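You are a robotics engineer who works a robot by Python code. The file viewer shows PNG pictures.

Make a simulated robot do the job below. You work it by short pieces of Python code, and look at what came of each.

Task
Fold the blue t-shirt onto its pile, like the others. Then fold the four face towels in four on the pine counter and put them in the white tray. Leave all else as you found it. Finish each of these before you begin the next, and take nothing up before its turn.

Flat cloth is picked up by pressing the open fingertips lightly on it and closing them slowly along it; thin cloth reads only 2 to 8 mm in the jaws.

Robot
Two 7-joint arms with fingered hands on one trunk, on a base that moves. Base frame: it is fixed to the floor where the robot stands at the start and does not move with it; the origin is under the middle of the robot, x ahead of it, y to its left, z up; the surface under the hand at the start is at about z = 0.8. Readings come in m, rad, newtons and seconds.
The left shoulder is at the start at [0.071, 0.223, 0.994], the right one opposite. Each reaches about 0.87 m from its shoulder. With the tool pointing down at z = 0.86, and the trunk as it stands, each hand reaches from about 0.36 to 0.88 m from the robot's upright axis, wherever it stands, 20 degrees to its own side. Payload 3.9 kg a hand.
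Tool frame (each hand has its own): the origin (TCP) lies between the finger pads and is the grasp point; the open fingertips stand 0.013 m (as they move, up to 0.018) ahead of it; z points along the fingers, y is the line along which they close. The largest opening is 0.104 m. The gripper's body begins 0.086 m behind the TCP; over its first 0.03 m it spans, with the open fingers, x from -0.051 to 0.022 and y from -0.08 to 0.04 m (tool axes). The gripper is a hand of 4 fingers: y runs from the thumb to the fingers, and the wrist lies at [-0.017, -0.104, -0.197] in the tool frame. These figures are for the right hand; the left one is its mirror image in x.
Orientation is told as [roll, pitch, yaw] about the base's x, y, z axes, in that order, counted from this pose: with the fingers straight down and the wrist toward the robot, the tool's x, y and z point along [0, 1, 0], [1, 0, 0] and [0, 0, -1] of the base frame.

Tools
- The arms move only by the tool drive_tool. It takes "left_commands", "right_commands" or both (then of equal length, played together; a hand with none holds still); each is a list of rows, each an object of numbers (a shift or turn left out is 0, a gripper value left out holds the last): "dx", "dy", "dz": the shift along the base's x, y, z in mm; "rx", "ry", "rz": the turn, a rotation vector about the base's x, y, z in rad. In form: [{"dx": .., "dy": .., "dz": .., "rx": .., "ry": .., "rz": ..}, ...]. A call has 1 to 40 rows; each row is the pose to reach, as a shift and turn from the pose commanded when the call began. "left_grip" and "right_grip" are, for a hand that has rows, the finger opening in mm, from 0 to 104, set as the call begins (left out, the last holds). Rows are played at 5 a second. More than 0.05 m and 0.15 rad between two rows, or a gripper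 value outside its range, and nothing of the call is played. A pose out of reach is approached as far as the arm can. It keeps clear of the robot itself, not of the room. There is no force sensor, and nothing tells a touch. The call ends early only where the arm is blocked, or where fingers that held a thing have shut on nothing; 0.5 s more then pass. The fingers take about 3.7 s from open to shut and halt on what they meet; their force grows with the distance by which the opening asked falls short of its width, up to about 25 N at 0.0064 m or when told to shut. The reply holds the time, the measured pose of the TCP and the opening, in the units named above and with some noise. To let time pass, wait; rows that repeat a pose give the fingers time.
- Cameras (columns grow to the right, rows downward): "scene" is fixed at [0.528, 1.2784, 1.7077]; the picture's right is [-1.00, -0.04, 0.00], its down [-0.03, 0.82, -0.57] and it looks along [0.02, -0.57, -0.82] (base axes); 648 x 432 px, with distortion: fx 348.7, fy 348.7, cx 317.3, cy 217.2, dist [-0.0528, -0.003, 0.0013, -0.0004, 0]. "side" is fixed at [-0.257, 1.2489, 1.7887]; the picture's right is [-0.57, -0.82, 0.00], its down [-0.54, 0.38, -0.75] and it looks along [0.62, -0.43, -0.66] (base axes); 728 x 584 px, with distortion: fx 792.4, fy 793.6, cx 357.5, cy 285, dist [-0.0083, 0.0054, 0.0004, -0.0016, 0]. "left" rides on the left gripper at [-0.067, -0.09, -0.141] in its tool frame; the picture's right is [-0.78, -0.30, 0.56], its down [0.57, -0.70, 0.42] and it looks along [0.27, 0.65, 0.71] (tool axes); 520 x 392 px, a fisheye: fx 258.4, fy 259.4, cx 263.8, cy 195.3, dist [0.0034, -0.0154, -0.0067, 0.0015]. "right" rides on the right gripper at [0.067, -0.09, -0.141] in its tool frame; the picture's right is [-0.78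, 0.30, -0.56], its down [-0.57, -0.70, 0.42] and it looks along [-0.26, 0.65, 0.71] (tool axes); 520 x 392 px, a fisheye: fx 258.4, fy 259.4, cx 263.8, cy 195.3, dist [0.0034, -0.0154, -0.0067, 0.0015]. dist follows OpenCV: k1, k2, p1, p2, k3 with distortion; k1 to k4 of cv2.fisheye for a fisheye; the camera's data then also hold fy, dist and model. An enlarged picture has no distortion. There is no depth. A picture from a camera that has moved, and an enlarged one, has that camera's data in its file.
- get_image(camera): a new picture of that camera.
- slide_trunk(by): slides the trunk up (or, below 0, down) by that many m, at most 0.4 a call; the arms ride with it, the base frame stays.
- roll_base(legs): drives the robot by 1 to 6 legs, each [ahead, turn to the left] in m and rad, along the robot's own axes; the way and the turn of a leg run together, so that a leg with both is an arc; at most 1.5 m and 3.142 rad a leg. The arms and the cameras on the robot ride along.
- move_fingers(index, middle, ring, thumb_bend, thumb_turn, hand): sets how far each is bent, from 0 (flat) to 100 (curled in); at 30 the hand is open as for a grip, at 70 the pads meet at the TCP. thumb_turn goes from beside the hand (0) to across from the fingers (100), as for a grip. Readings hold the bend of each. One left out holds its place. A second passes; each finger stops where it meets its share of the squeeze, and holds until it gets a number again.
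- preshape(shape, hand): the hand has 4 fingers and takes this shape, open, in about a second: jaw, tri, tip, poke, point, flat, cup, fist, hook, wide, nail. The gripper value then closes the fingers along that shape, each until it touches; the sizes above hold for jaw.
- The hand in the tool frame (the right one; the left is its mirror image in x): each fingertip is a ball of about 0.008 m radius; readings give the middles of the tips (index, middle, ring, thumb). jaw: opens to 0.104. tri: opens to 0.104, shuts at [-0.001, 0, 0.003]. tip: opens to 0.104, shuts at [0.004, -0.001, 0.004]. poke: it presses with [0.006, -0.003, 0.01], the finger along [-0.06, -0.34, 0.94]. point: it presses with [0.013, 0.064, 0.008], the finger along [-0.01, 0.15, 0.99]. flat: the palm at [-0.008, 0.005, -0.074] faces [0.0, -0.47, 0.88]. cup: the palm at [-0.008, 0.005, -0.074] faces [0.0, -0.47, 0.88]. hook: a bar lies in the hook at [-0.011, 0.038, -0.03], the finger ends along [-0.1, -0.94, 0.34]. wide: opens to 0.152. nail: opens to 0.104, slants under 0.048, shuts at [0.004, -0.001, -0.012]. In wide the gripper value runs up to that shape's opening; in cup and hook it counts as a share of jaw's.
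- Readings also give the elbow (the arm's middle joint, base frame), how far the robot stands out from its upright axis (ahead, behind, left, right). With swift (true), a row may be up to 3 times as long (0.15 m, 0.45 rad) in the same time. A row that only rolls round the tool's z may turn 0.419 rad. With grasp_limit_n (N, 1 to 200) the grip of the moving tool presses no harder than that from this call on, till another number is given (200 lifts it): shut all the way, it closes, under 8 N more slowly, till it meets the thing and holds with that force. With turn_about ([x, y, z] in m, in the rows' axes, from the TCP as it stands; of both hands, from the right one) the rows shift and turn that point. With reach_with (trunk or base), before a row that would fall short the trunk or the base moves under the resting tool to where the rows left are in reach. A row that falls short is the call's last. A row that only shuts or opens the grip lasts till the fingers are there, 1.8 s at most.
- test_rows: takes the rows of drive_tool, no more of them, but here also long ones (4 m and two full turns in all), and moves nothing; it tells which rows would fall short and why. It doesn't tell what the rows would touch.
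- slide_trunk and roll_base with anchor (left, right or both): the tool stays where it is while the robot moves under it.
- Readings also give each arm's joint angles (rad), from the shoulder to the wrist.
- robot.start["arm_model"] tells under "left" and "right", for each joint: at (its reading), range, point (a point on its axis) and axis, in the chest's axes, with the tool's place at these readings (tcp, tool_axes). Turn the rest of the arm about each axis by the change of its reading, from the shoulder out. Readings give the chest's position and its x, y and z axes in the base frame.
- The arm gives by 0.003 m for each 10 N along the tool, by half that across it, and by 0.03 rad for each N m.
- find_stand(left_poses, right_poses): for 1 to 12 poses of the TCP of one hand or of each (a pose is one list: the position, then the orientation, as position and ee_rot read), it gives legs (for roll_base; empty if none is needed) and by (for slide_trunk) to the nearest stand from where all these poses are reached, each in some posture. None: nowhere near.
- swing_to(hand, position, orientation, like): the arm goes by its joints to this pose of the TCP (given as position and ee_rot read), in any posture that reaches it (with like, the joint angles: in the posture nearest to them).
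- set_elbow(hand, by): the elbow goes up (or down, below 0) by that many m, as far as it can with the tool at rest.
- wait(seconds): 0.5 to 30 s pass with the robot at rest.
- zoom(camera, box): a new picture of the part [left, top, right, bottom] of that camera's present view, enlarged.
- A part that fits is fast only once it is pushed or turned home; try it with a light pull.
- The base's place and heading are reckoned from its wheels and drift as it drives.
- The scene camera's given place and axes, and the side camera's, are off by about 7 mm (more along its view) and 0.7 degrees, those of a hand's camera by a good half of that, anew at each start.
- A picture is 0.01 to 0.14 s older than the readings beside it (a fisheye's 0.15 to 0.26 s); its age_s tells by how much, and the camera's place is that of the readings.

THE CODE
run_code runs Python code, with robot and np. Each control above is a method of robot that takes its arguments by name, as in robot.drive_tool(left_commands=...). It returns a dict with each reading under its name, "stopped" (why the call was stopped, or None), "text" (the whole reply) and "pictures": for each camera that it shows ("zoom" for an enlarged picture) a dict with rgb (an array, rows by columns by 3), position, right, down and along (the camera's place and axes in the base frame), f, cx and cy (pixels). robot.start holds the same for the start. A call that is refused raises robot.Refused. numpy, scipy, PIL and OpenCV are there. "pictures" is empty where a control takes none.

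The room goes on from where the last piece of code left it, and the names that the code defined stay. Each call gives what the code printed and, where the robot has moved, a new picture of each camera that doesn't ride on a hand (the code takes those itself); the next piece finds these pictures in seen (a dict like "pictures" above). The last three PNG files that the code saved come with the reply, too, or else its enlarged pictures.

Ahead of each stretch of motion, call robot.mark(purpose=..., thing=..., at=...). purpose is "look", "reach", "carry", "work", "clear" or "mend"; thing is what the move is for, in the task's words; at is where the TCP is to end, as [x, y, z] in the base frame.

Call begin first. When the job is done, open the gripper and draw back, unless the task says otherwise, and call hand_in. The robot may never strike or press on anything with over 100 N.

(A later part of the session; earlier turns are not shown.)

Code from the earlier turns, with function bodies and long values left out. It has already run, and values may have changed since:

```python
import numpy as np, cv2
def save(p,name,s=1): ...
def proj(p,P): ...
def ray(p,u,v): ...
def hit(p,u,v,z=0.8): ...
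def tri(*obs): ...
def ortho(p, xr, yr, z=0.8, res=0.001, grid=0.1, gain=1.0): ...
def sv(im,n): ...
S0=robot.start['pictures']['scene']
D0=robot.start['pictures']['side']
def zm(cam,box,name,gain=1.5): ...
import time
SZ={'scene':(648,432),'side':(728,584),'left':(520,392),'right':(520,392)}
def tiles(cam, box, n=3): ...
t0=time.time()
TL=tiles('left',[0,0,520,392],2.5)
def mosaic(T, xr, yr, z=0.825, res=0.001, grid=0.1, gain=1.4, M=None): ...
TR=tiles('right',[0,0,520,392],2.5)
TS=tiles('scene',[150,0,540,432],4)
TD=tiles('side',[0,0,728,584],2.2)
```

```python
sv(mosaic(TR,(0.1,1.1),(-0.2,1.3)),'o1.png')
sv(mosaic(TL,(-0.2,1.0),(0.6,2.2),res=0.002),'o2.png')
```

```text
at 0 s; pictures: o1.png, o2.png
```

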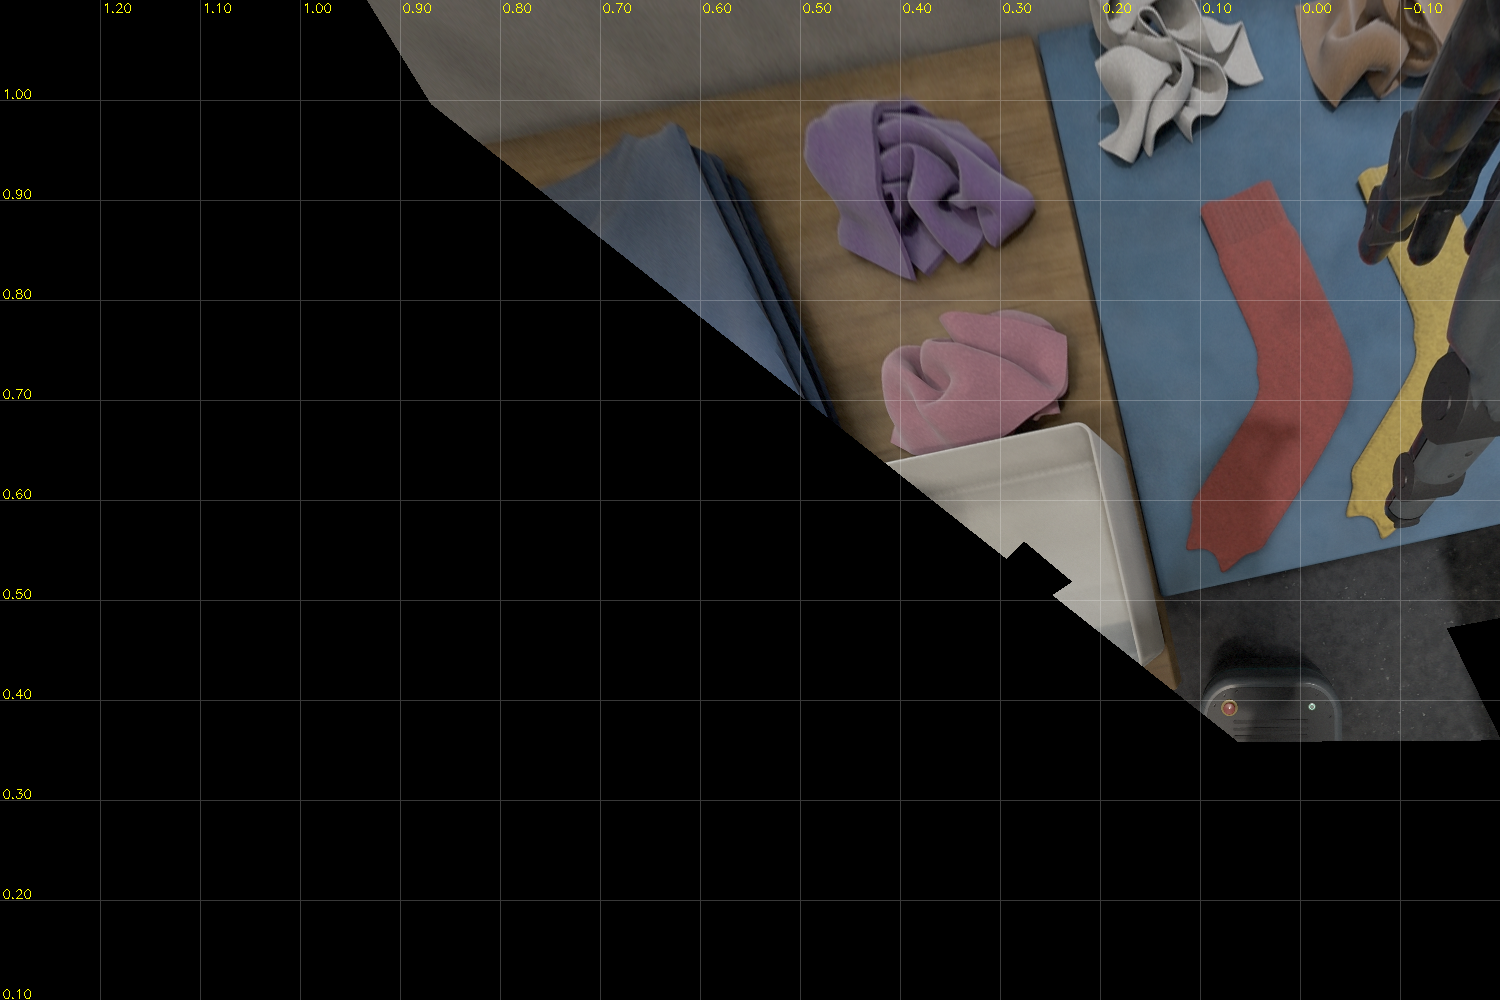

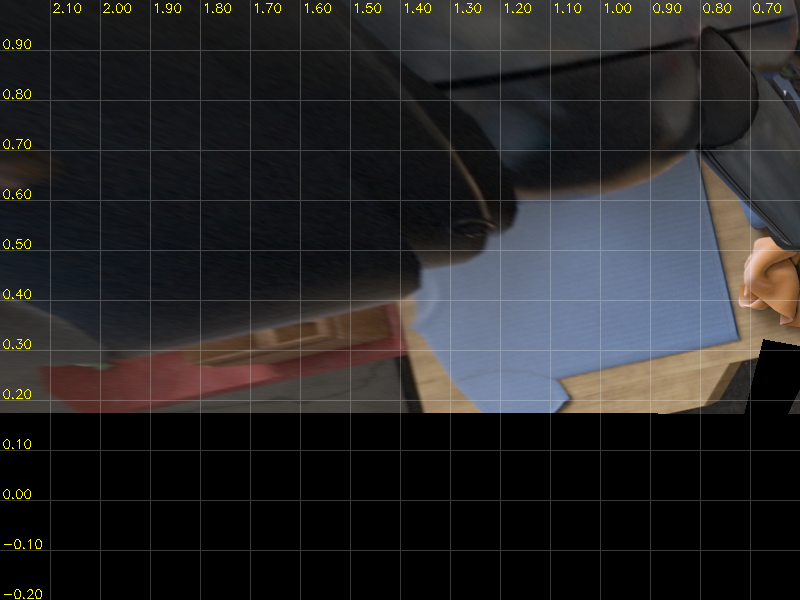

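```python
from scipy.optimize import least_squares
from scipy.spatial.transform import Rotation as Rot
C0={'S':S0,'D':D0,'L':robot.start['pictures']['left'],'R':robot.start['pictures']['right']}
obs={
'hemN':dict(S=(531,801),D=(533,794),L=(579,778)),
'hemF':dict(S=(435,320),D=(433,317)),
'pit':dict(S=(131,883),L=(216,858)),
'slv':dict(S=(157,925),L=(240,897)),
'n1':dict(S=(503,852),D=(505,846),L=(561,826)),
'n2':dict(S=(444,943),D=(445,937),L=(509,911)),
'r1':dict(S=(1191,231),D=(1172,218),L=(1193,213),R=(1203,204)),
'r2':dict(S=(1261,201),D=(1243,189),L=(1262,185),R=(1271,181)),
'y1':dict(S=(1354,198),D=(1332,186),L=(1352,181),R=(1358,172)),
'y2':dict(S=(1424,166),D=(1401,153),L=(1422,146)),
'cc':dict(S=(1148,724),L=(1155,699),R=(1179,689)),
'y3':dict(S=(1337,545),L=(1333,524),R=(1348,514)),
'y4':dict(S=(1374,569),L=(1367,546),R=(1384,538)),
'pA':dict(S=(824,262),D=(816,256),L=(841,259)),
'pB':dict(S=(897,299),D=(892,289),L=(911,291),R=(915,279)),
'oc':dict(S=(684,779),D=(683,767),L=(716,756)),
'r3':dict(L=(1207,581),R=(1224,571)),
'es':dict(S=(729,825),L=(1041,818),R=(1229,707)),
'led':dict(S=(872,825),R=(1312,706)),
'tFL':dict(S=(972,517),D=(955,447),L=(908,457)),
'tFR':dict(S=(1190,474),D=(1163,406),L=(1142,407),R=(1086,426)),
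'tNL':dict(S=(1013,733),D=(994,661),L=(954,696)),
'tNR':dict(S=(1233,691),L=(1188,643)),
'thumb':dict(S=(1163,790),D=(1111,536)),
'pileNL':dict(S=(510,232),D=(518,213)),
'pileNR':dict(S=(657,172),D=(652,152)),
}
flat={'hemN':.002,'hemF':.002,'pit':.002,'slv':.002,'n1':0,'n2':0,'cc':0}
names=list(obs)
def dirn(c,cr):
    d=np.array([1.1-cr[1]/1000,1.3-cr[0]/1000,0.825])-C0[c]['position'];return d/np.linalg.norm(d)
def resid(v):
    r=[];cams={c:(v[6*i:6*i+3],Rot.from_rotvec(v[6*i+3:6*i+6])) for i,c in enumerate('SDLR')}
    for i,c in enumerate('SDLR'):
        sp,sr=(0.006,0.007) if c in 'SD' else (0.0035,0.005)
        r+=list(v[6*i:6*i+3]/sp)+list(v[6*i+3:6*i+6]/sr)
    h=v[24];P=v[25:].reshape(-1,3)
    for n,X in zip(names,P):
        for c,cr in obs[n].items():
            d=cams[c][1].apply(dirn(c,cr));q=X-C0[c]['position']-cams[c][0]
            r+=list((q-d*(q@d))/0.0012)
        if n in flat: r.append((X[2]-h-flat[n])/0.0007)
        if n=='thumb': r+=list((X-[0.3883,0.4153,1.0342])/0.003)
    return np.array(r)
v0=np.r_[np.zeros(24),0.81,np.array([[1.1-list(obs[n].values())[0][1]/1000,1.3-list(obs[n].values())[0][0]/1000,0.82] for n in names]).ravel()]
so=least_squares(resid,v0,loss='soft_l1',f_scale=2)
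v=so.x;np.set_printoptions(precision=4,suppress=True,linewidth=150)
print(so.cost,v[:24].reshape(4,6),'h',v[24],np.sqrt(np.linalg.inv(so.jac.T@so.jac)[24,24]))
for n,X in zip(names,v[25:].reshape(-1,3)):print(n,X)
```

```text
48.494754715522376 [[ 0.0026 -0.0095 -0.0052  0.0048 -0.015   0.0115]
 [-0.0041  0.0087 -0.0004 -0.0083  0.     -0.001 ]
 [ 0.0019 -0.0007  0.0051  0.0065  0.0064 -0.0008]
 [ 0.0007  0.003  -0.0022 -0.0064  0.0049 -0.0016]] h 0.7990864286739346 0.002900673690712415
hemN [0.3179 0.7542 0.8015]
hemF [0.807  0.8546 0.8012]
pit [0.2302 1.1588 0.8012]
slv [0.1877 1.1321 0.8013]
n1 [0.2652 0.7806 0.7988]
n2 [0.1717 0.8407 0.7985]
r1 [0.9028 0.1    0.8132]
r2 [0.9319 0.0289 0.8124]
y1 [ 0.9343 -0.0606  0.8149]
y2 [ 0.9685 -0.1326  0.8142]
cc [0.4029 0.1288 0.7991]
y3 [ 0.5871 -0.0518  0.8074]
y4 [ 0.5633 -0.0894  0.8065]
pA [0.8659 0.4654 0.8093]
pB [0.8279 0.3923 0.8123]
oc [0.3427 0.6025 0.8066]
r3 [0.5285 0.0787 0.8053]
es [0.1549 0.1209 0.256 ]
led [ 0.1554 -0.1156  0.2504]
tFL [0.6047 0.3874 0.8765]
tFR [0.6468 0.1851 0.8755]
tNL [0.4022 0.3478 0.874 ]
tNR [0.4446 0.1426 0.8724]
thumb [0.3868 0.4138 1.034 ]
pileNL [0.8918 0.7818 0.8189]
pileNR [0.9503 0.6437 0.8241]
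at 0 s; pictures: none, as the robot has not moved
```

```python
CORR={'scene':(v[0:3].copy(),v[3:6].copy()),'side':(v[6:9].copy(),v[9:12].copy())}
def fix(p,cam):
    q=dict(p)
    if cam in CORR:
        t,r=CORR[cam];Rm=Rot.from_rotvec(r).as_matrix()
        q['position']=p['position']+t
        for k in('right','down','along'):q[k]=Rm@p[k]
    return q
TH=np.radians(12.0);H=0.80
def Rz(a):return Rot.from_rotvec([0,0,a]).as_matrix()
def c2w(P):return np.asarray(P,float)@Rz(TH).T
def w2c(P):return np.asarray(P,float)@Rz(TH)
for n,X in zip(names,v[25:].reshape(-1,3)):print(n,w2c(X))
AM=robot.start['arm_model']
def fk(h,q,full=False):
    m=AM[h];Rm=np.eye(3);t=np.zeros(3);pts=[];axs=[]
    for i in range(7):
        a=np.array(m['axis'][i]);a/=np.linalg.norm(a);p=np.array(m['point'][i])
        pts.append(Rm@p+t);axs.append(Rm@a)
        Ri=Rot.from_rotvec(a*(q[i]-m['at'][i])).as_matrix()
        t=t+Rm@(p-Ri@p);Rm=Rm@Ri
    P=Rm@np.array(m['tcp'])+t;A=Rm@np.array(m['tool_axes']).T
    return (P,A,np.array(pts),np.array(axs)) if full else (P,A)
R0=np.array([[0,1,0],[1,0,0],[0,0,-1.]]).T
def ori(rpy):return Rot.from_euler('xyz',rpy).as_matrix()@R0
def rpy(A):return Rot.from_matrix(A@R0.T).as_euler('xyz')
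def ik(h,P,A,q0,it=60,elb=0.0):
    q=np.array(q0,float);rg=np.array(AM[h]['range']);lo,hi=rg[:,0]+0.03,rg[:,1]-0.03
    for k in range(it):
        p,a,pts,axs=fk(h,q,True)
        e=np.r_[P-p,0.3*Rot.from_matrix(A@a.T).as_rotvec()]
        J=np.vstack([np.cross(axs,p-pts).T,0.3*axs.T])
        if np.linalg.norm(e)<3e-4 and k>3:break
        free=np.ones(7,bool)
        for rep in range(2):
            Jf=J*free;Ji=Jf.T@np.linalg.inv(Jf@Jf.T+1e-4*np.eye(6))
            g=-0.05*((q-(lo+hi)/2)/((hi-lo)/2))**3*free
            dq=Ji@e+(np.eye(7)-Ji@Jf)@g*(k<it-15)
            free&=~(((q+dq)<lo)&(q<=lo+1e-6)|((q+dq)>hi)&(q>=hi-1e-6))
        dq*=min(1,0.3/max(abs(dq).max(),1e-9));q=np.clip(q+dq,lo,hi)
    p,a,pts,axs=fk(h,q,True)
    return q,np.linalg.norm(P-p),np.linalg.norm(Rot.from_matrix(A@a.T).as_rotvec()),pts
z1=zm('scene',[370,0,560,250],'z1.png',2.0)
z2=zm('side',[380,150,728,584],'z2.png',3.0)
sv(mosaic([fix(p,'scene') for p in TS],(0.3,1.2),(-0.05,1.25),z=H,M=c2w),'o1.png')
```

```text
hemN [0.4678 0.6716 0.8015]
hemF [0.9671 0.6682 0.8012]
pit [0.4661 1.0857 0.8012]
slv [0.419  1.0683 0.8013]
n1 [0.4217 0.7084 0.7988]
n2 [0.3427 0.7867 0.7985]
r1 [ 0.9038 -0.0899  0.8132]
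r2 [ 0.9176 -0.1655  0.8124]
y1 [ 0.9013 -0.2535  0.8149]
y2 [ 0.9198 -0.3311  0.8142]
cc [0.4209 0.0422 0.7991]
y3 [ 0.5636 -0.1727  0.8074]
y4 [ 0.5324 -0.2046  0.8065]
pA [0.9438 0.2752 0.8093]
pB [0.8914 0.2116 0.8123]
oc [0.4604 0.5181 0.8066]
r3 [ 0.5333 -0.0329  0.8053]
es [0.1766 0.086  0.256 ]
led [ 0.1279 -0.1453  0.2504]
tFL [0.672  0.2532 0.8765]
tFR [0.6712 0.0466 0.8755]
tNL [0.4658 0.2565 0.874 ]
tNR [0.4645 0.047  0.8724]
thumb [0.4643 0.3244 1.034 ]
pileNL [1.0348 0.5793 0.8189]
pileNR [1.0634 0.432  0.8241]
at 0 s; pictures: z1.png, z2.png, o1.png
```

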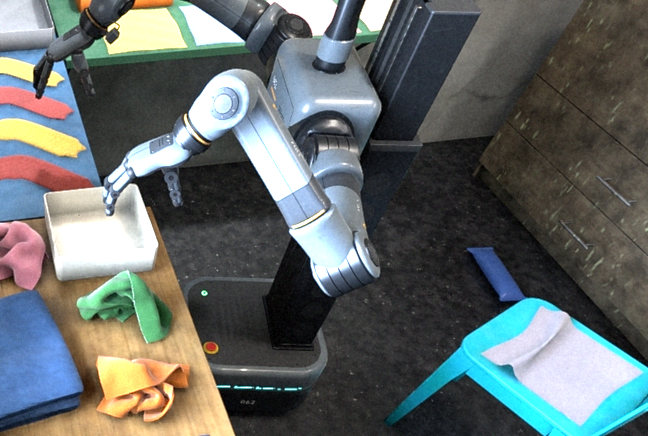

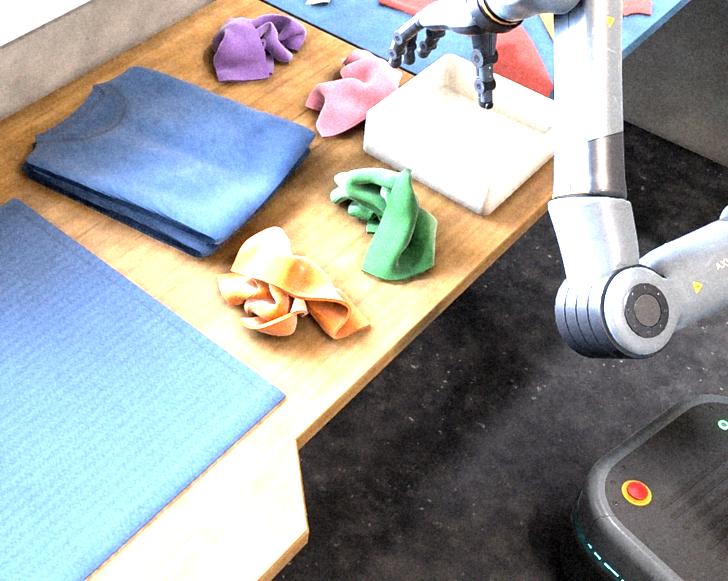

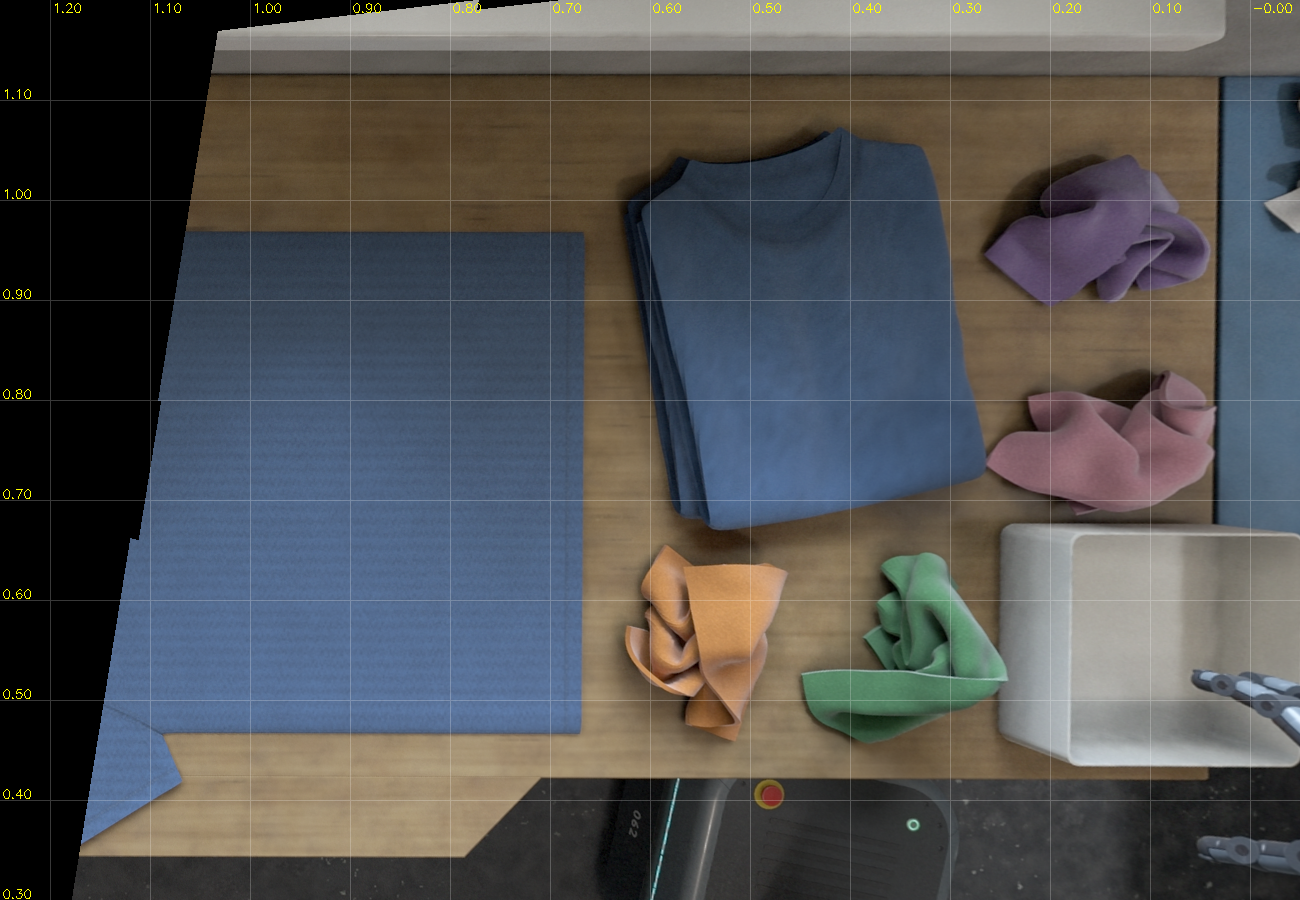

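```python
robot.mark(purpose='reach',thing='blue t-shirt',at=[0.0,0.61,1.14])
r=robot.slide_trunk(by=0.15)
r=robot.roll_base(legs=[[0,np.radians(91.6)]]);print(r['text'])
L=robot.get_image(camera='left')['pictures']['left'];R=robot.get_image(camera='right')['pictures']['right']
sv(np.hstack([L['rgb'],R['rgb']]),'a.png')
TL=tiles('left',[0,0,520,392],2.5);TR=tiles('right',[0,0,520,392],2.5)
sv(mosaic(TL,(-0.4,1.2),(0.3,2.2),z=H,res=0.0016,M=c2w),'o1.png')
sv(mosaic(TR,(-0.4,1.2),(0.3,2.2),z=H,res=0.0016,M=c2w),'o2.png')
```

```text
t: 6.8
left_position: [-0.4157, 0.4465, 1.1848]
left_ee_rot: [-0.004, -0.003, 1.578]
left_finger_gap: 0.1037
left_shape: jaw
left_bend: [30.0, 30.0, 30.0, 30.0, 98.0]
left_fingertips: [[-0.0121, 0.059, 0.0031], [0.0108, 0.0596, 0.0044], [0.0349, 0.0603, -0.0005], [0.0002, -0.0596, 0.0007]]
left_joint angles: [0.045, 1.485, 0.714, 2.11, 1.559, -1.7, 0.501]
left_elbow: [-0.5129, 0.096, 1.14]
right_position: [0.0217, 0.6108, 1.1428]
right_ee_rot: [0.005, -0.003, 1.574]
right_finger_gap: 0.1037
right_shape: jaw
right_bend: [30.0, 30.0, 30.0, 30.0, 98.0]
right_fingertips: [[0.0121, 0.0581, 0.0033], [-0.0114, 0.06, 0.0039], [-0.0351, 0.0602, 0.0002], [-0.0001, -0.0595, 0.0002]]
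right_joint angles: [1.77, 0.897, -1.182, 1.431, -1.791, 1.454, -2.211]
right_elbow: [0.33, 0.3391, 1.268]
trunk travel left (down, up): [-0.597, 0.343]
robot x, y, heading: [-0.0007, -0.0023, 1.576]
stands out: [0.69, 0.24, 0.58, 0.4]
chest position: [0.0002, 0.0005, 1.1444]
chest axes: [[-0.0035, 1.0, -0.0002], [-1.0, -0.0035, 0.0002], [0.0002, 0.0002, 1.0]]
at 7 s; pictures: scene, side, a.png, o1.png, o2.png
```

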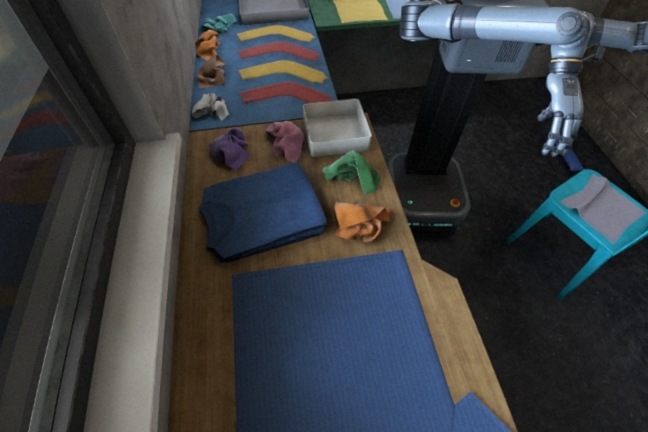

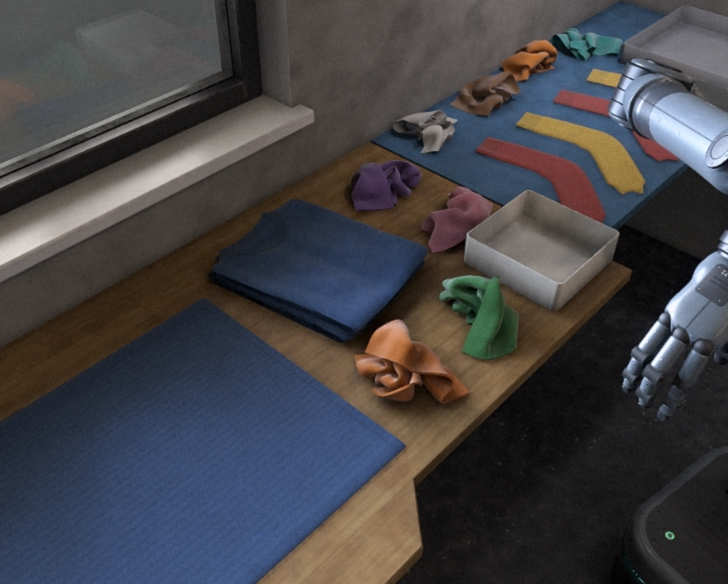

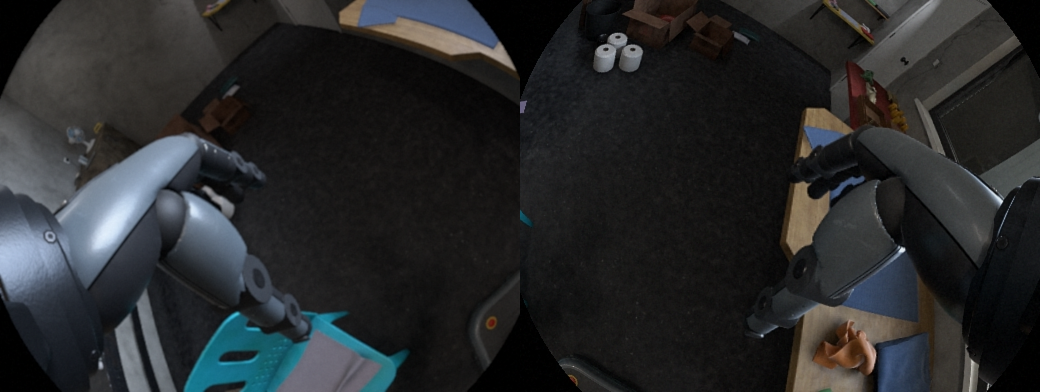

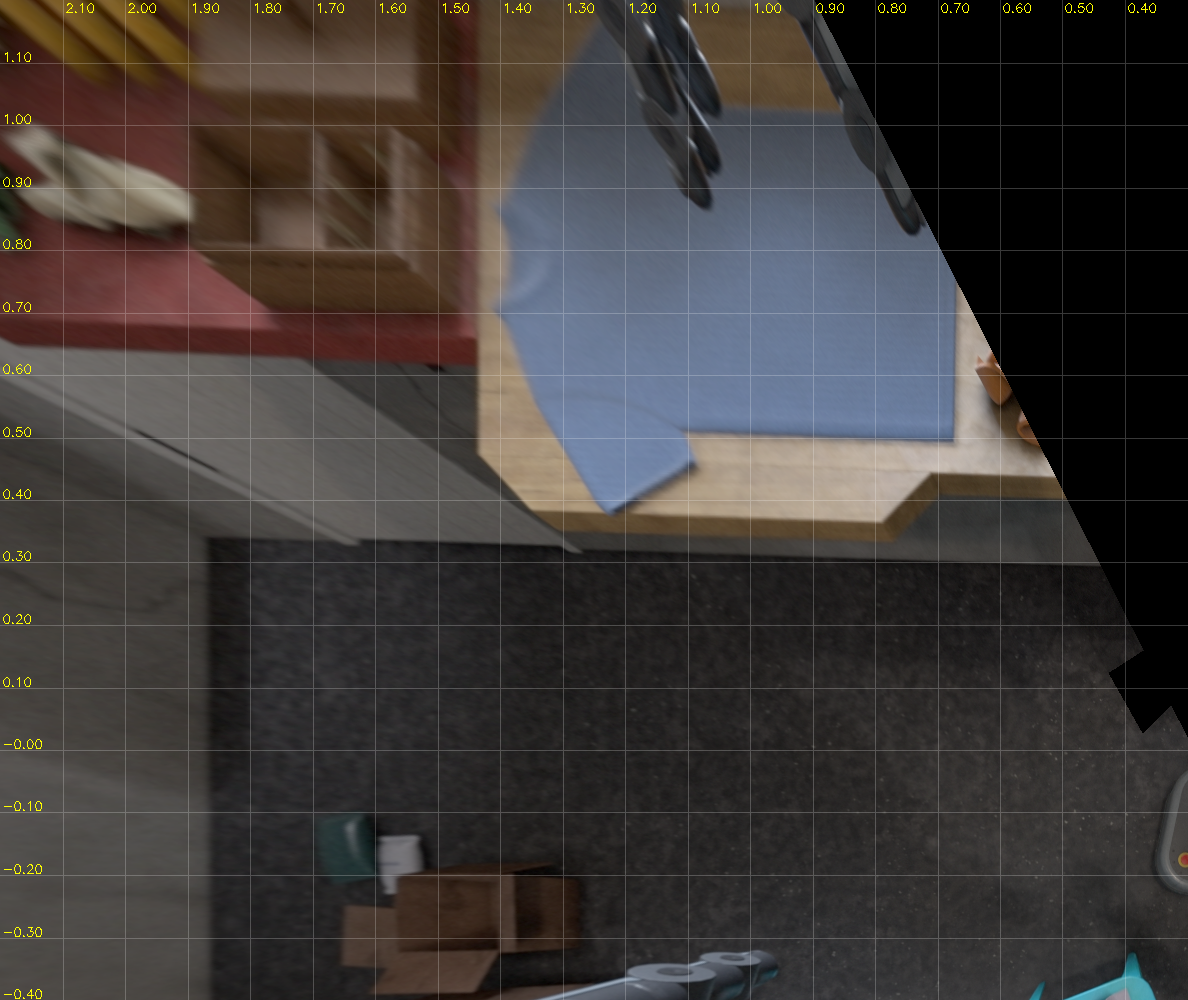

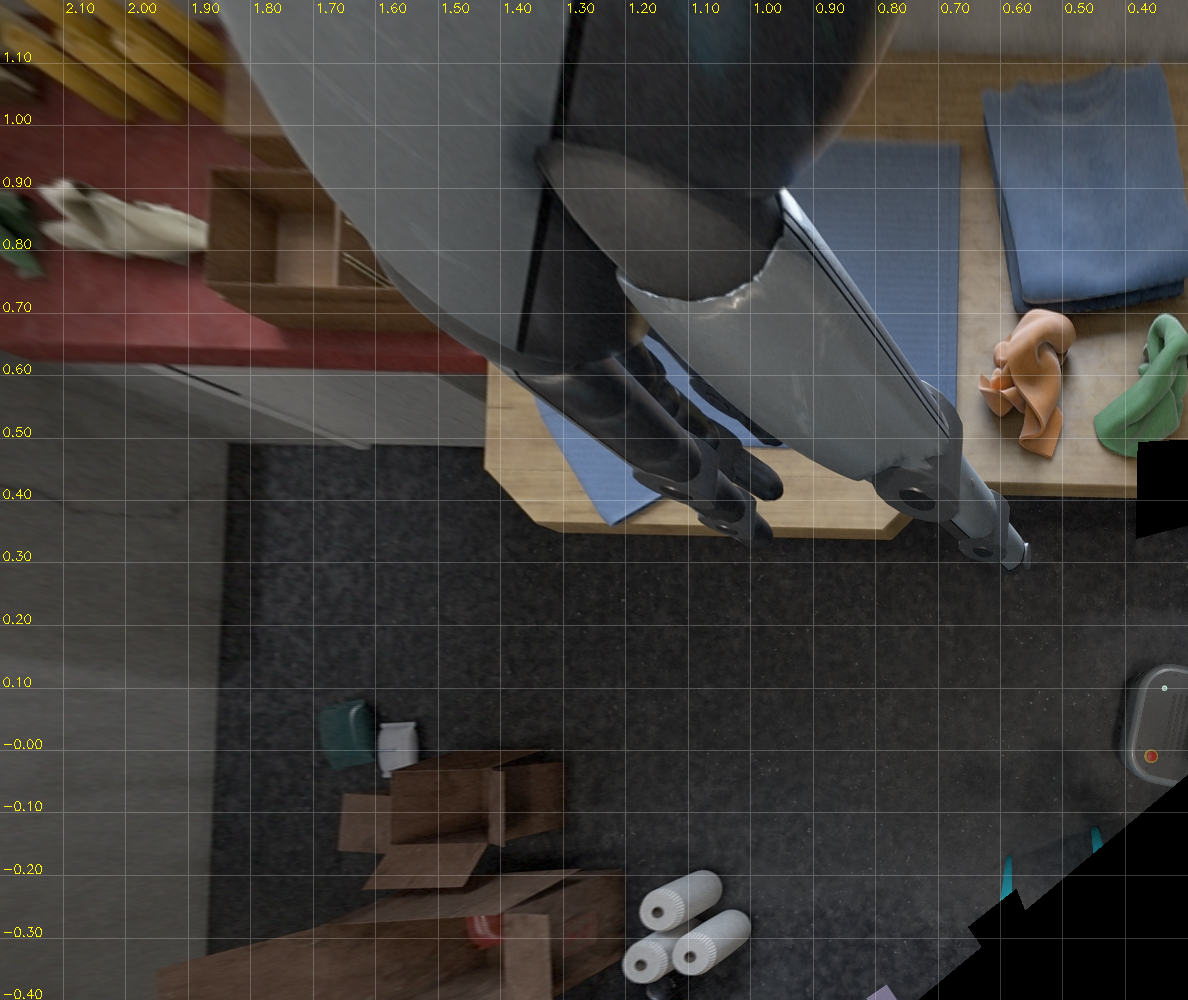

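```python
T2=tiles('left',[335,0,520,70],6)
sv(mosaic(T2,(0.3,1.2),(0.6,1.55),z=H,res=0.001,M=c2w),'o1.png')
z1=zm('left',[340,0,430,40],'z1.png',1.5)
r0=robot.start
q0={'left':np.array(r['left_joint angles']),'right':np.array(r['right_joint angles'])}
def chk(h,P,rp,base,zc=1.144,q=None):
    # P, rp in the counter frame; base=(U,V,heading)
    Pb=Rz(-base[2])@(np.array(P)-[base[0],base[1],zc]);A=Rz(-base[2])@ori(rp)
    q,e1,e2,pts=ik(h,Pb,A,q0[h] if q is None else q,it=80)
    return q,round(e1,4),round(e2,3),pts[3]+[0,0,zc]
for U in(0.15,0.2,0.24):
  for zc in (1.06,1.144):
    print(U,zc)
    for h,P,rp in [('right',(0.95,0.70,0.81),(0,0,0)),('left',(0.95,1.27,0.81),(0,0,0)),('left',(1.05,1.2,0.81),(0,0,0)),('left',(1.05,1.2,0.81),(0,-0.4,0)),('right',(0.48,0.70,0.81),(0,0,0)),('left',(0.38,1.2,0.81),(0,0,0)),('left',(0.38,1.2,0.81),(0,0.4,0))]:
        print('  ',h,P,rp,chk(h,P,rp,(U,0.98,0),zc))
```

```text
0.15 1.06
   right (0.95, 0.7, 0.81) (0, 0, 0) (array([ 1.3414,  0.8206, -1.3815,  0.6562, -1.5678,  0.7666, -2.972 ]), np.float64(0.0099), np.float64(0.038), array([ 0.3495, -0.3479,  1.0578]))
   left (0.95, 1.27, 0.81) (0, 0, 0) (array([ 1.1147,  0.6913, -0.8551,  0.9001,  0.9594, -0.9783,  0.4063]), np.float64(0.0003), np.float64(0.0), array([0.3446, 0.3357, 0.9982]))
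   left (1.05, 1.2, 0.81) (0, 0, 0) (array([ 1.3983,  0.4343, -1.5354,  0.4462,  1.5721, -0.7501,  0.3816]), np.float64(0.087), np.float64(0.039), array([0.3765, 0.241 , 1.0324]))
   left (1.05, 1.2, 0.81) (0, -0.4, 0) (array([ 1.4224,  0.3578, -2.0997,  0.3615,  1.5515, -0.195 ,  0.8625]), np.float64(0.0056), np.float64(0.006), array([0.375 , 0.2262, 1.019 ]))
   right (0.48, 0.7, 0.81) (0, 0, 0) (array([-0.0026,  2.5166, -0.483 ,  2.4833, -1.648 ,  0.0507, -2.1531]), np.float64(0.0366), np.float64(0.229), array([ 0.0965, -0.4036,  1.2863]))
   left (0.38, 1.2, 0.81) (0, 0, 0) (array([-1.1219,  1.6636, -0.045 ,  2.4833, -0.9984, -0.5056,  2.3239]), np.float64(0.107), np.float64(0.387), array([0.0094, 0.5053, 1.1039]))
   left (0.38, 1.2, 0.81) (0, 0.4, 0) (array([-1.1219,  2.0564,  1.3452,  2.4833,  1.6823, -1.2314,  1.0604]), np.float64(0.1929), np.float64(0.098), array([0.128 , 0.4771, 1.1819]))
0.15 1.144
   right (0.95, 0.7, 0.81) (0, 0, 0) (array([ 1.1959,  0.7247, -1.2672,  0.5561, -1.7006,  0.6621, -2.972 ]), np.float64(0.0142), np.float64(0.072), array([ 0.3482, -0.3357,  1.0957]))
   left (0.95, 1.27, 0.81) (0, 0, 0) (array([ 1.0711,  0.5697, -0.9016,  0.6994,  0.9555, -0.8038,  0.355 ]), np.float64(0.0002), np.float64(0.0), array([0.3469, 0.3073, 1.0555]))
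   left (1.05, 1.2, 0.81) (0, 0, 0) (array([ 1.3105,  0.3631, -1.6396,  0.3775,  1.567 , -0.5748,  0.4435]), np.float64(0.0816), np.float64(0.036), array([0.3699, 0.2301, 1.082 ]))
   left (1.05, 1.2, 0.81) (0, -0.4, 0) (array([ 1.2885,  0.2719, -2.5356,  0.255 ,  1.3679,  0.0048,  1.5723]), np.float64(0.0318), np.float64(0.124), array([0.3599, 0.2253, 1.0516]))
   right (0.48, 0.7, 0.81) (0, 0, 0) (array([-0.9883,  1.6273,  0.4631,  2.4791, -2.4879,  0.7447, -2.0341]), np.float64(0.0003), np.float64(0.0), array([ 0.0199, -0.5074,  1.1857]))
   left (0.38, 1.2, 0.81) (0, 0, 0) (array([-1.1219,  2.1699, -0.2585,  2.4833, -0.8667, -0.8936,  2.5579]), np.float64(0.0633), np.float64(0.114), array([0.134 , 0.4833, 1.245 ]))
   left (0.38, 1.2, 0.81) (0, 0.4, 0) (array([-1.1219,  2.266 ,  0.5911,  2.4833,  1.2326, -0.8074,  1.3279]), np.float64(0.0905), np.float64(0.187), array([0.1762, 0.4587, 1.2634]))
0.2 1.06
   right (0.95, 0.7, 0.81) (0, 0, 0) (array([ 1.2562,  0.9905, -1.2693,  0.9458, -1.6921,  0.8145, -2.8691]), np.float64(0.0), np.float64(0.0), array([ 0.3213, -0.3935,  1.0583]))
   left (0.95, 1.27, 0.81) (0, 0, 0) (array([ 0.9452,  0.8724, -0.8146,  1.2936,  0.8957, -1.0502,  0.5766]), np.float64(0.0), np.float64(0.0), array([0.3051, 0.3918, 0.9824]))
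   left (1.05, 1.2, 0.81) (0, 0, 0) (array([ 1.4365,  0.4323, -1.5309,  0.4302,  1.5713, -0.7675,  0.3661]), np.float64(0.0219), np.float64(0.01), array([0.3784, 0.237 , 1.0436]))
   left (1.05, 1.2, 0.81) (0, -0.4, 0) (array([ 1.0078,  0.5897, -0.8993,  0.9418,  0.4032, -0.5938,  0.8688]), np.float64(0.0), np.float64(0.0), array([0.3372, 0.3177, 0.9573]))
   right (0.48, 0.7, 0.81) (0, 0, 0) (array([ 0.1014,  2.5356, -0.855 ,  2.4833, -1.4284, -0.1114, -2.6495]), np.float64(0.0533), np.float64(0.146), array([ 0.075 , -0.4059,  1.286 ]))
   left (0.38, 1.2, 0.81) (0, 0, 0) (array([-1.1219,  0.0655,  0.5075,  2.4833,  1.4315, -1.1295, -0.785 ]), np.float64(0.1777), np.float64(0.409), array([-0.1938,  0.2122,  0.915 ]))
   left (0.38, 1.2, 0.81) (0, 0.4, 0) (array([-1.1219,  2.0461,  1.4511,  2.4833,  1.8517, -1.3469,  1.0359]), np.float64(0.2219), np.float64(0.116), array([0.1246, 0.4773, 1.1838]))
0.2 1.144
   right (0.95, 0.7, 0.81) (0, 0, 0) (array([ 1.1547,  0.8832, -1.2989,  0.8261, -1.6944,  0.672 , -2.9027]), np.float64(0.0002), np.float64(0.0), array([ 0.327 , -0.3773,  1.1034]))
   left (0.95, 1.27, 0.81) (0, 0, 0) (array([ 0.8669,  0.7771, -0.8561,  1.1681,  0.8153, -0.8984,  0.5757]), np.float64(0.0), np.float64(0.0), array([0.3019, 0.3752, 1.0334]))
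   left (1.05, 1.2, 0.81) (0, 0, 0) (array([ 1.3114,  0.388 , -1.605 ,  0.4193,  1.5692, -0.6274,  0.4179]), np.float64(0.0434), np.float64(0.023), array([0.3704, 0.2366, 1.0853]))
   left (1.05, 1.2, 0.81) (0, -0.4, 0) (array([ 0.9701,  0.4232, -0.8957,  0.6433,  0.2556, -0.3819,  0.9313]), np.float64(0.0001), np.float64(0.0), array([0.3365, 0.276 , 1.0145]))
   right (0.48, 0.7, 0.81) (0, 0, 0) (array([-0.9969,  0.8754,  0.3833,  2.4833, -2.2633,  0.8222, -2.9354]), np.float64(0.0125), np.float64(0.097), array([-0.1311, -0.4245,  1.0575]))
   left (0.38, 1.2, 0.81) (0, 0, 0) (array([-1.1219,  1.5548, -0.5812,  2.4833, -1.159 , -0.8415,  2.1171]), np.float64(0.0555), np.float64(0.112), array([-0.0329,  0.4974,  1.1698]))
   left (0.38, 1.2, 0.81) (0, 0.4, 0) (array([-1.1219,  2.1081,  0.8338,  2.4833,  1.1933, -0.938 ,  1.234 ]), np.float64(0.226), np.float64(0.074), array([0.1406, 0.4769, 1.2566]))
0.24 1.06
   right (0.95, 0.7, 0.81) (0, 0, 0) (array([ 1.2346,  1.1385, -1.2908,  1.1957, -1.7498,  0.8111, -2.7246]), np.float64(0.0001), np.float64(0.0), array([ 0.2945, -0.4249,  1.0709]))
   left (0.95, 1.27, 0.81) (0, 0, 0) (array([ 0.8329,  0.9864, -0.7796,  1.5247,  0.8685, -1.0826,  0.6733]), np.float64(0.0002), np.float64(0.001), array([0.2747, 0.423 , 0.9786]))
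   left (1.05, 1.2, 0.81) (0, 0, 0) (array([ 1.1821,  0.5741, -0.9262,  0.8478,  0.9089, -0.9828,  0.5205]), np.float64(0.0001), np.float64(0.0), array([0.3593, 0.299 , 1.0014]))
   left (1.05, 1.2, 0.81) (0, -0.4, 0) (array([ 0.8803,  0.7077, -0.863 ,  1.2252,  0.3184, -0.6974,  0.9597]), np.float64(0.0), np.float64(0.0), array([0.3097, 0.3576, 0.9422]))
   right (0.48, 0.7, 0.81) (0, 0, 0) (array([-1.1219,  0.8775,  0.7586,  2.4833, -1.8281,  0.959 , -2.972 ]), np.float64(0.0559), np.float64(0.222), array([-0.1475, -0.4223,  1.0085]))
   left (0.38, 1.2, 0.81) (0, 0, 0) (array([-1.1219, -0.3714,  0.8418,  2.4833,  1.622 , -1.512 , -1.1239]), np.float64(0.1684), np.float64(0.422), array([-0.1565,  0.1004,  0.9064]))
   left (0.38, 1.2, 0.81) (0, 0.4, 0) (array([-1.1219,  2.0442,  1.5088,  2.4833,  1.9516, -1.4124,  1.0302]), np.float64(0.2452), np.float64(0.164), array([0.1235, 0.477 , 1.1852]))
0.24 1.144
   right (0.95, 0.7, 0.81) (0, 0, 0) (array([ 1.1438,  1.0384, -1.3474,  1.0945, -1.7896,  0.6642, -2.7106]), np.float64(0.0), np.float64(0.0), array([ 0.3037, -0.4118,  1.1201]))
   left (0.95, 1.27, 0.81) (0, 0, 0) (array([ 0.7412,  0.8849, -0.8158,  1.4093,  0.7529, -0.9436,  0.6764]), np.float64(0.0), np.float64(0.0), array([0.2697, 0.4076, 1.0259]))
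   left (1.05, 1.2, 0.81) (0, 0, 0) (array([ 1.1404,  0.4401, -0.974 ,  0.6184,  0.9081, -0.7993,  0.47  ]), np.float64(0.0001), np.float64(0.0), array([0.3589, 0.2658, 1.0593]))
   left (1.05, 1.2, 0.81) (0, -0.4, 0) (array([ 0.801 ,  0.5631, -0.84  ,  1.0091,  0.1372, -0.5295,  1.0157]), np.float64(0.0), np.float64(0.0), array([0.3031, 0.3268, 0.9901]))
   right (0.48, 0.7, 0.81) (0, 0, 0) (array([-1.1219,  0.5999,  0.4084,  2.4833, -2.1905,  0.7981, -2.972 ]), np.float64(0.0259), np.float64(0.317), array([-0.1826, -0.3544,  1.0472]))
   left (0.38, 1.2, 0.81) (0, 0, 0) (array([-1.1219,  1.6271, -0.7605,  2.4833, -1.3238, -0.9852,  2.2231]), np.float64(0.0494), np.float64(0.104), array([-0.0202,  0.5001,  1.1809]))
   left (0.38, 1.2, 0.81) (0, 0.4, 0) (array([-0.9661,  2.5356, -0.3978,  2.4833, -0.9378, -0.4523,  2.972 ]), np.float64(0.0722), np.float64(0.195), array([0.2078, 0.4228, 1.2923]))
at 7 s; pictures: o1.png, z1.png
```

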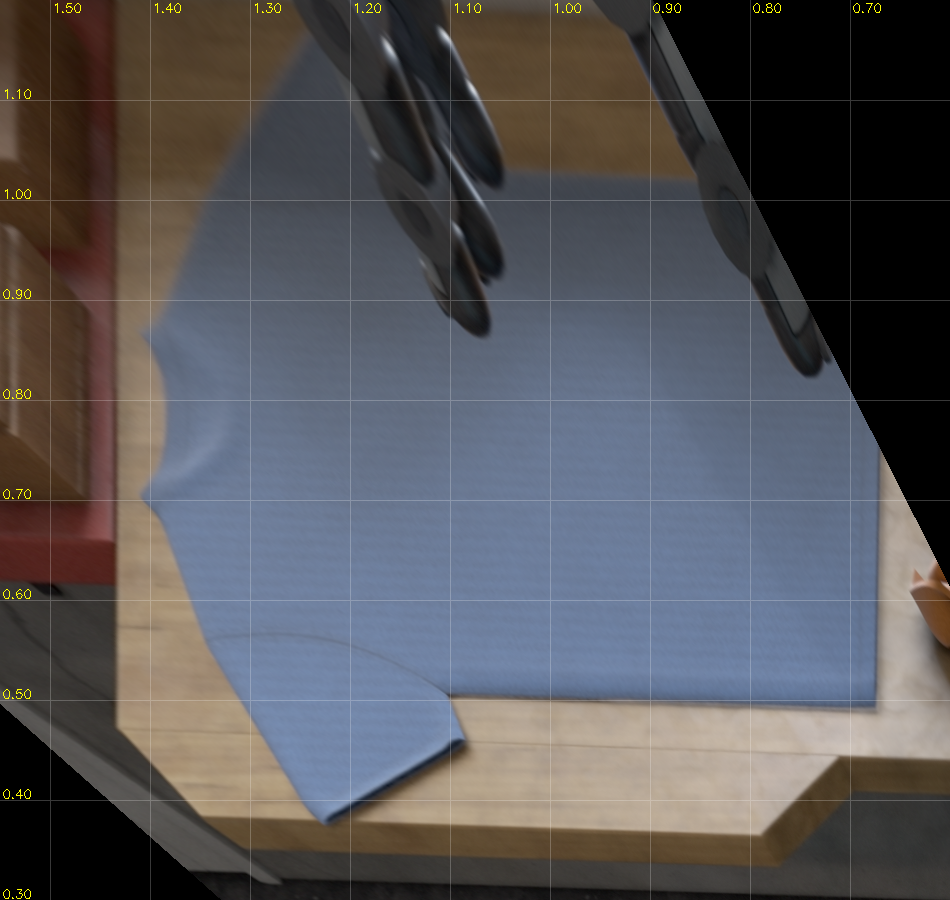

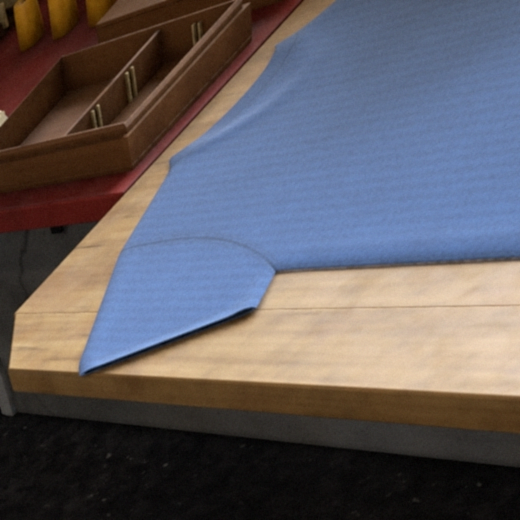

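```python
robot.mark(purpose='reach',thing='blue t-shirt',at=list(c2w([0.64,0.93,1.14])))
r=robot.roll_base(legs=[[0.953,0.30],[0,-1.685]]);print(r['text'])
TL=tiles('left',[0,0,520,392],2.5);TR=tiles('right',[0,0,520,392],2.5)
sv(mosaic(TL,(0.25,1.2),(0.2,1.6),z=H,res=0.001,M=c2w),'o1.png')
sv(mosaic(TR,(0.25,1.2),(0.2,1.6),z=H,res=0.001,M=c2w),'o2.png')
```

```text
t: 16.2
left_position: [0.1948, 1.4342, 1.1847]
left_ee_rot: [-0.003, -0.003, 0.232]
left_finger_gap: 0.1037
left_shape: jaw
left_bend: [30.0, 30.0, 30.0, 30.0, 98.0]
left_fingertips: [[-0.0121, 0.059, 0.0031], [0.0108, 0.0596, 0.0044], [0.0349, 0.0603, -0.0005], [0.0002, -0.0596, 0.0007]]
left_joint angles: [0.045, 1.484, 0.714, 2.11, 1.559, -1.702, 0.501]
left_elbow: [-0.1679, 1.4498, 1.1401]
right_position: [0.453, 1.0446, 1.143]
right_ee_rot: [0.005, -0.004, 0.23]
right_finger_gap: 0.1037
right_shape: jaw
right_bend: [30.0, 30.0, 30.0, 30.0, 98.0]
right_fingertips: [[0.0121, 0.0581, 0.0033], [-0.0114, 0.06, 0.0039], [-0.0351, 0.0602, 0.0002], [-0.0001, -0.0595, 0.0002]]
right_joint angles: [1.77, 0.897, -1.182, 1.433, -1.791, 1.454, -2.211]
right_elbow: [0.2569, 0.6831, 1.2682]
trunk travel left (down, up): [-0.597, 0.343]
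robot x, y, heading: [-0.146, 0.9259, 0.232]
stands out: [0.69, 0.24, 0.58, 0.4]
chest position: [-0.1466, 0.9287, 1.1443]
chest axes: [[0.9737, 0.2277, -0.0001], [-0.2277, 0.9737, 0.0001], [0.0002, -0.0001, 1.0]]
at 16 s; pictures: scene, side, o1.png, o2.png
```

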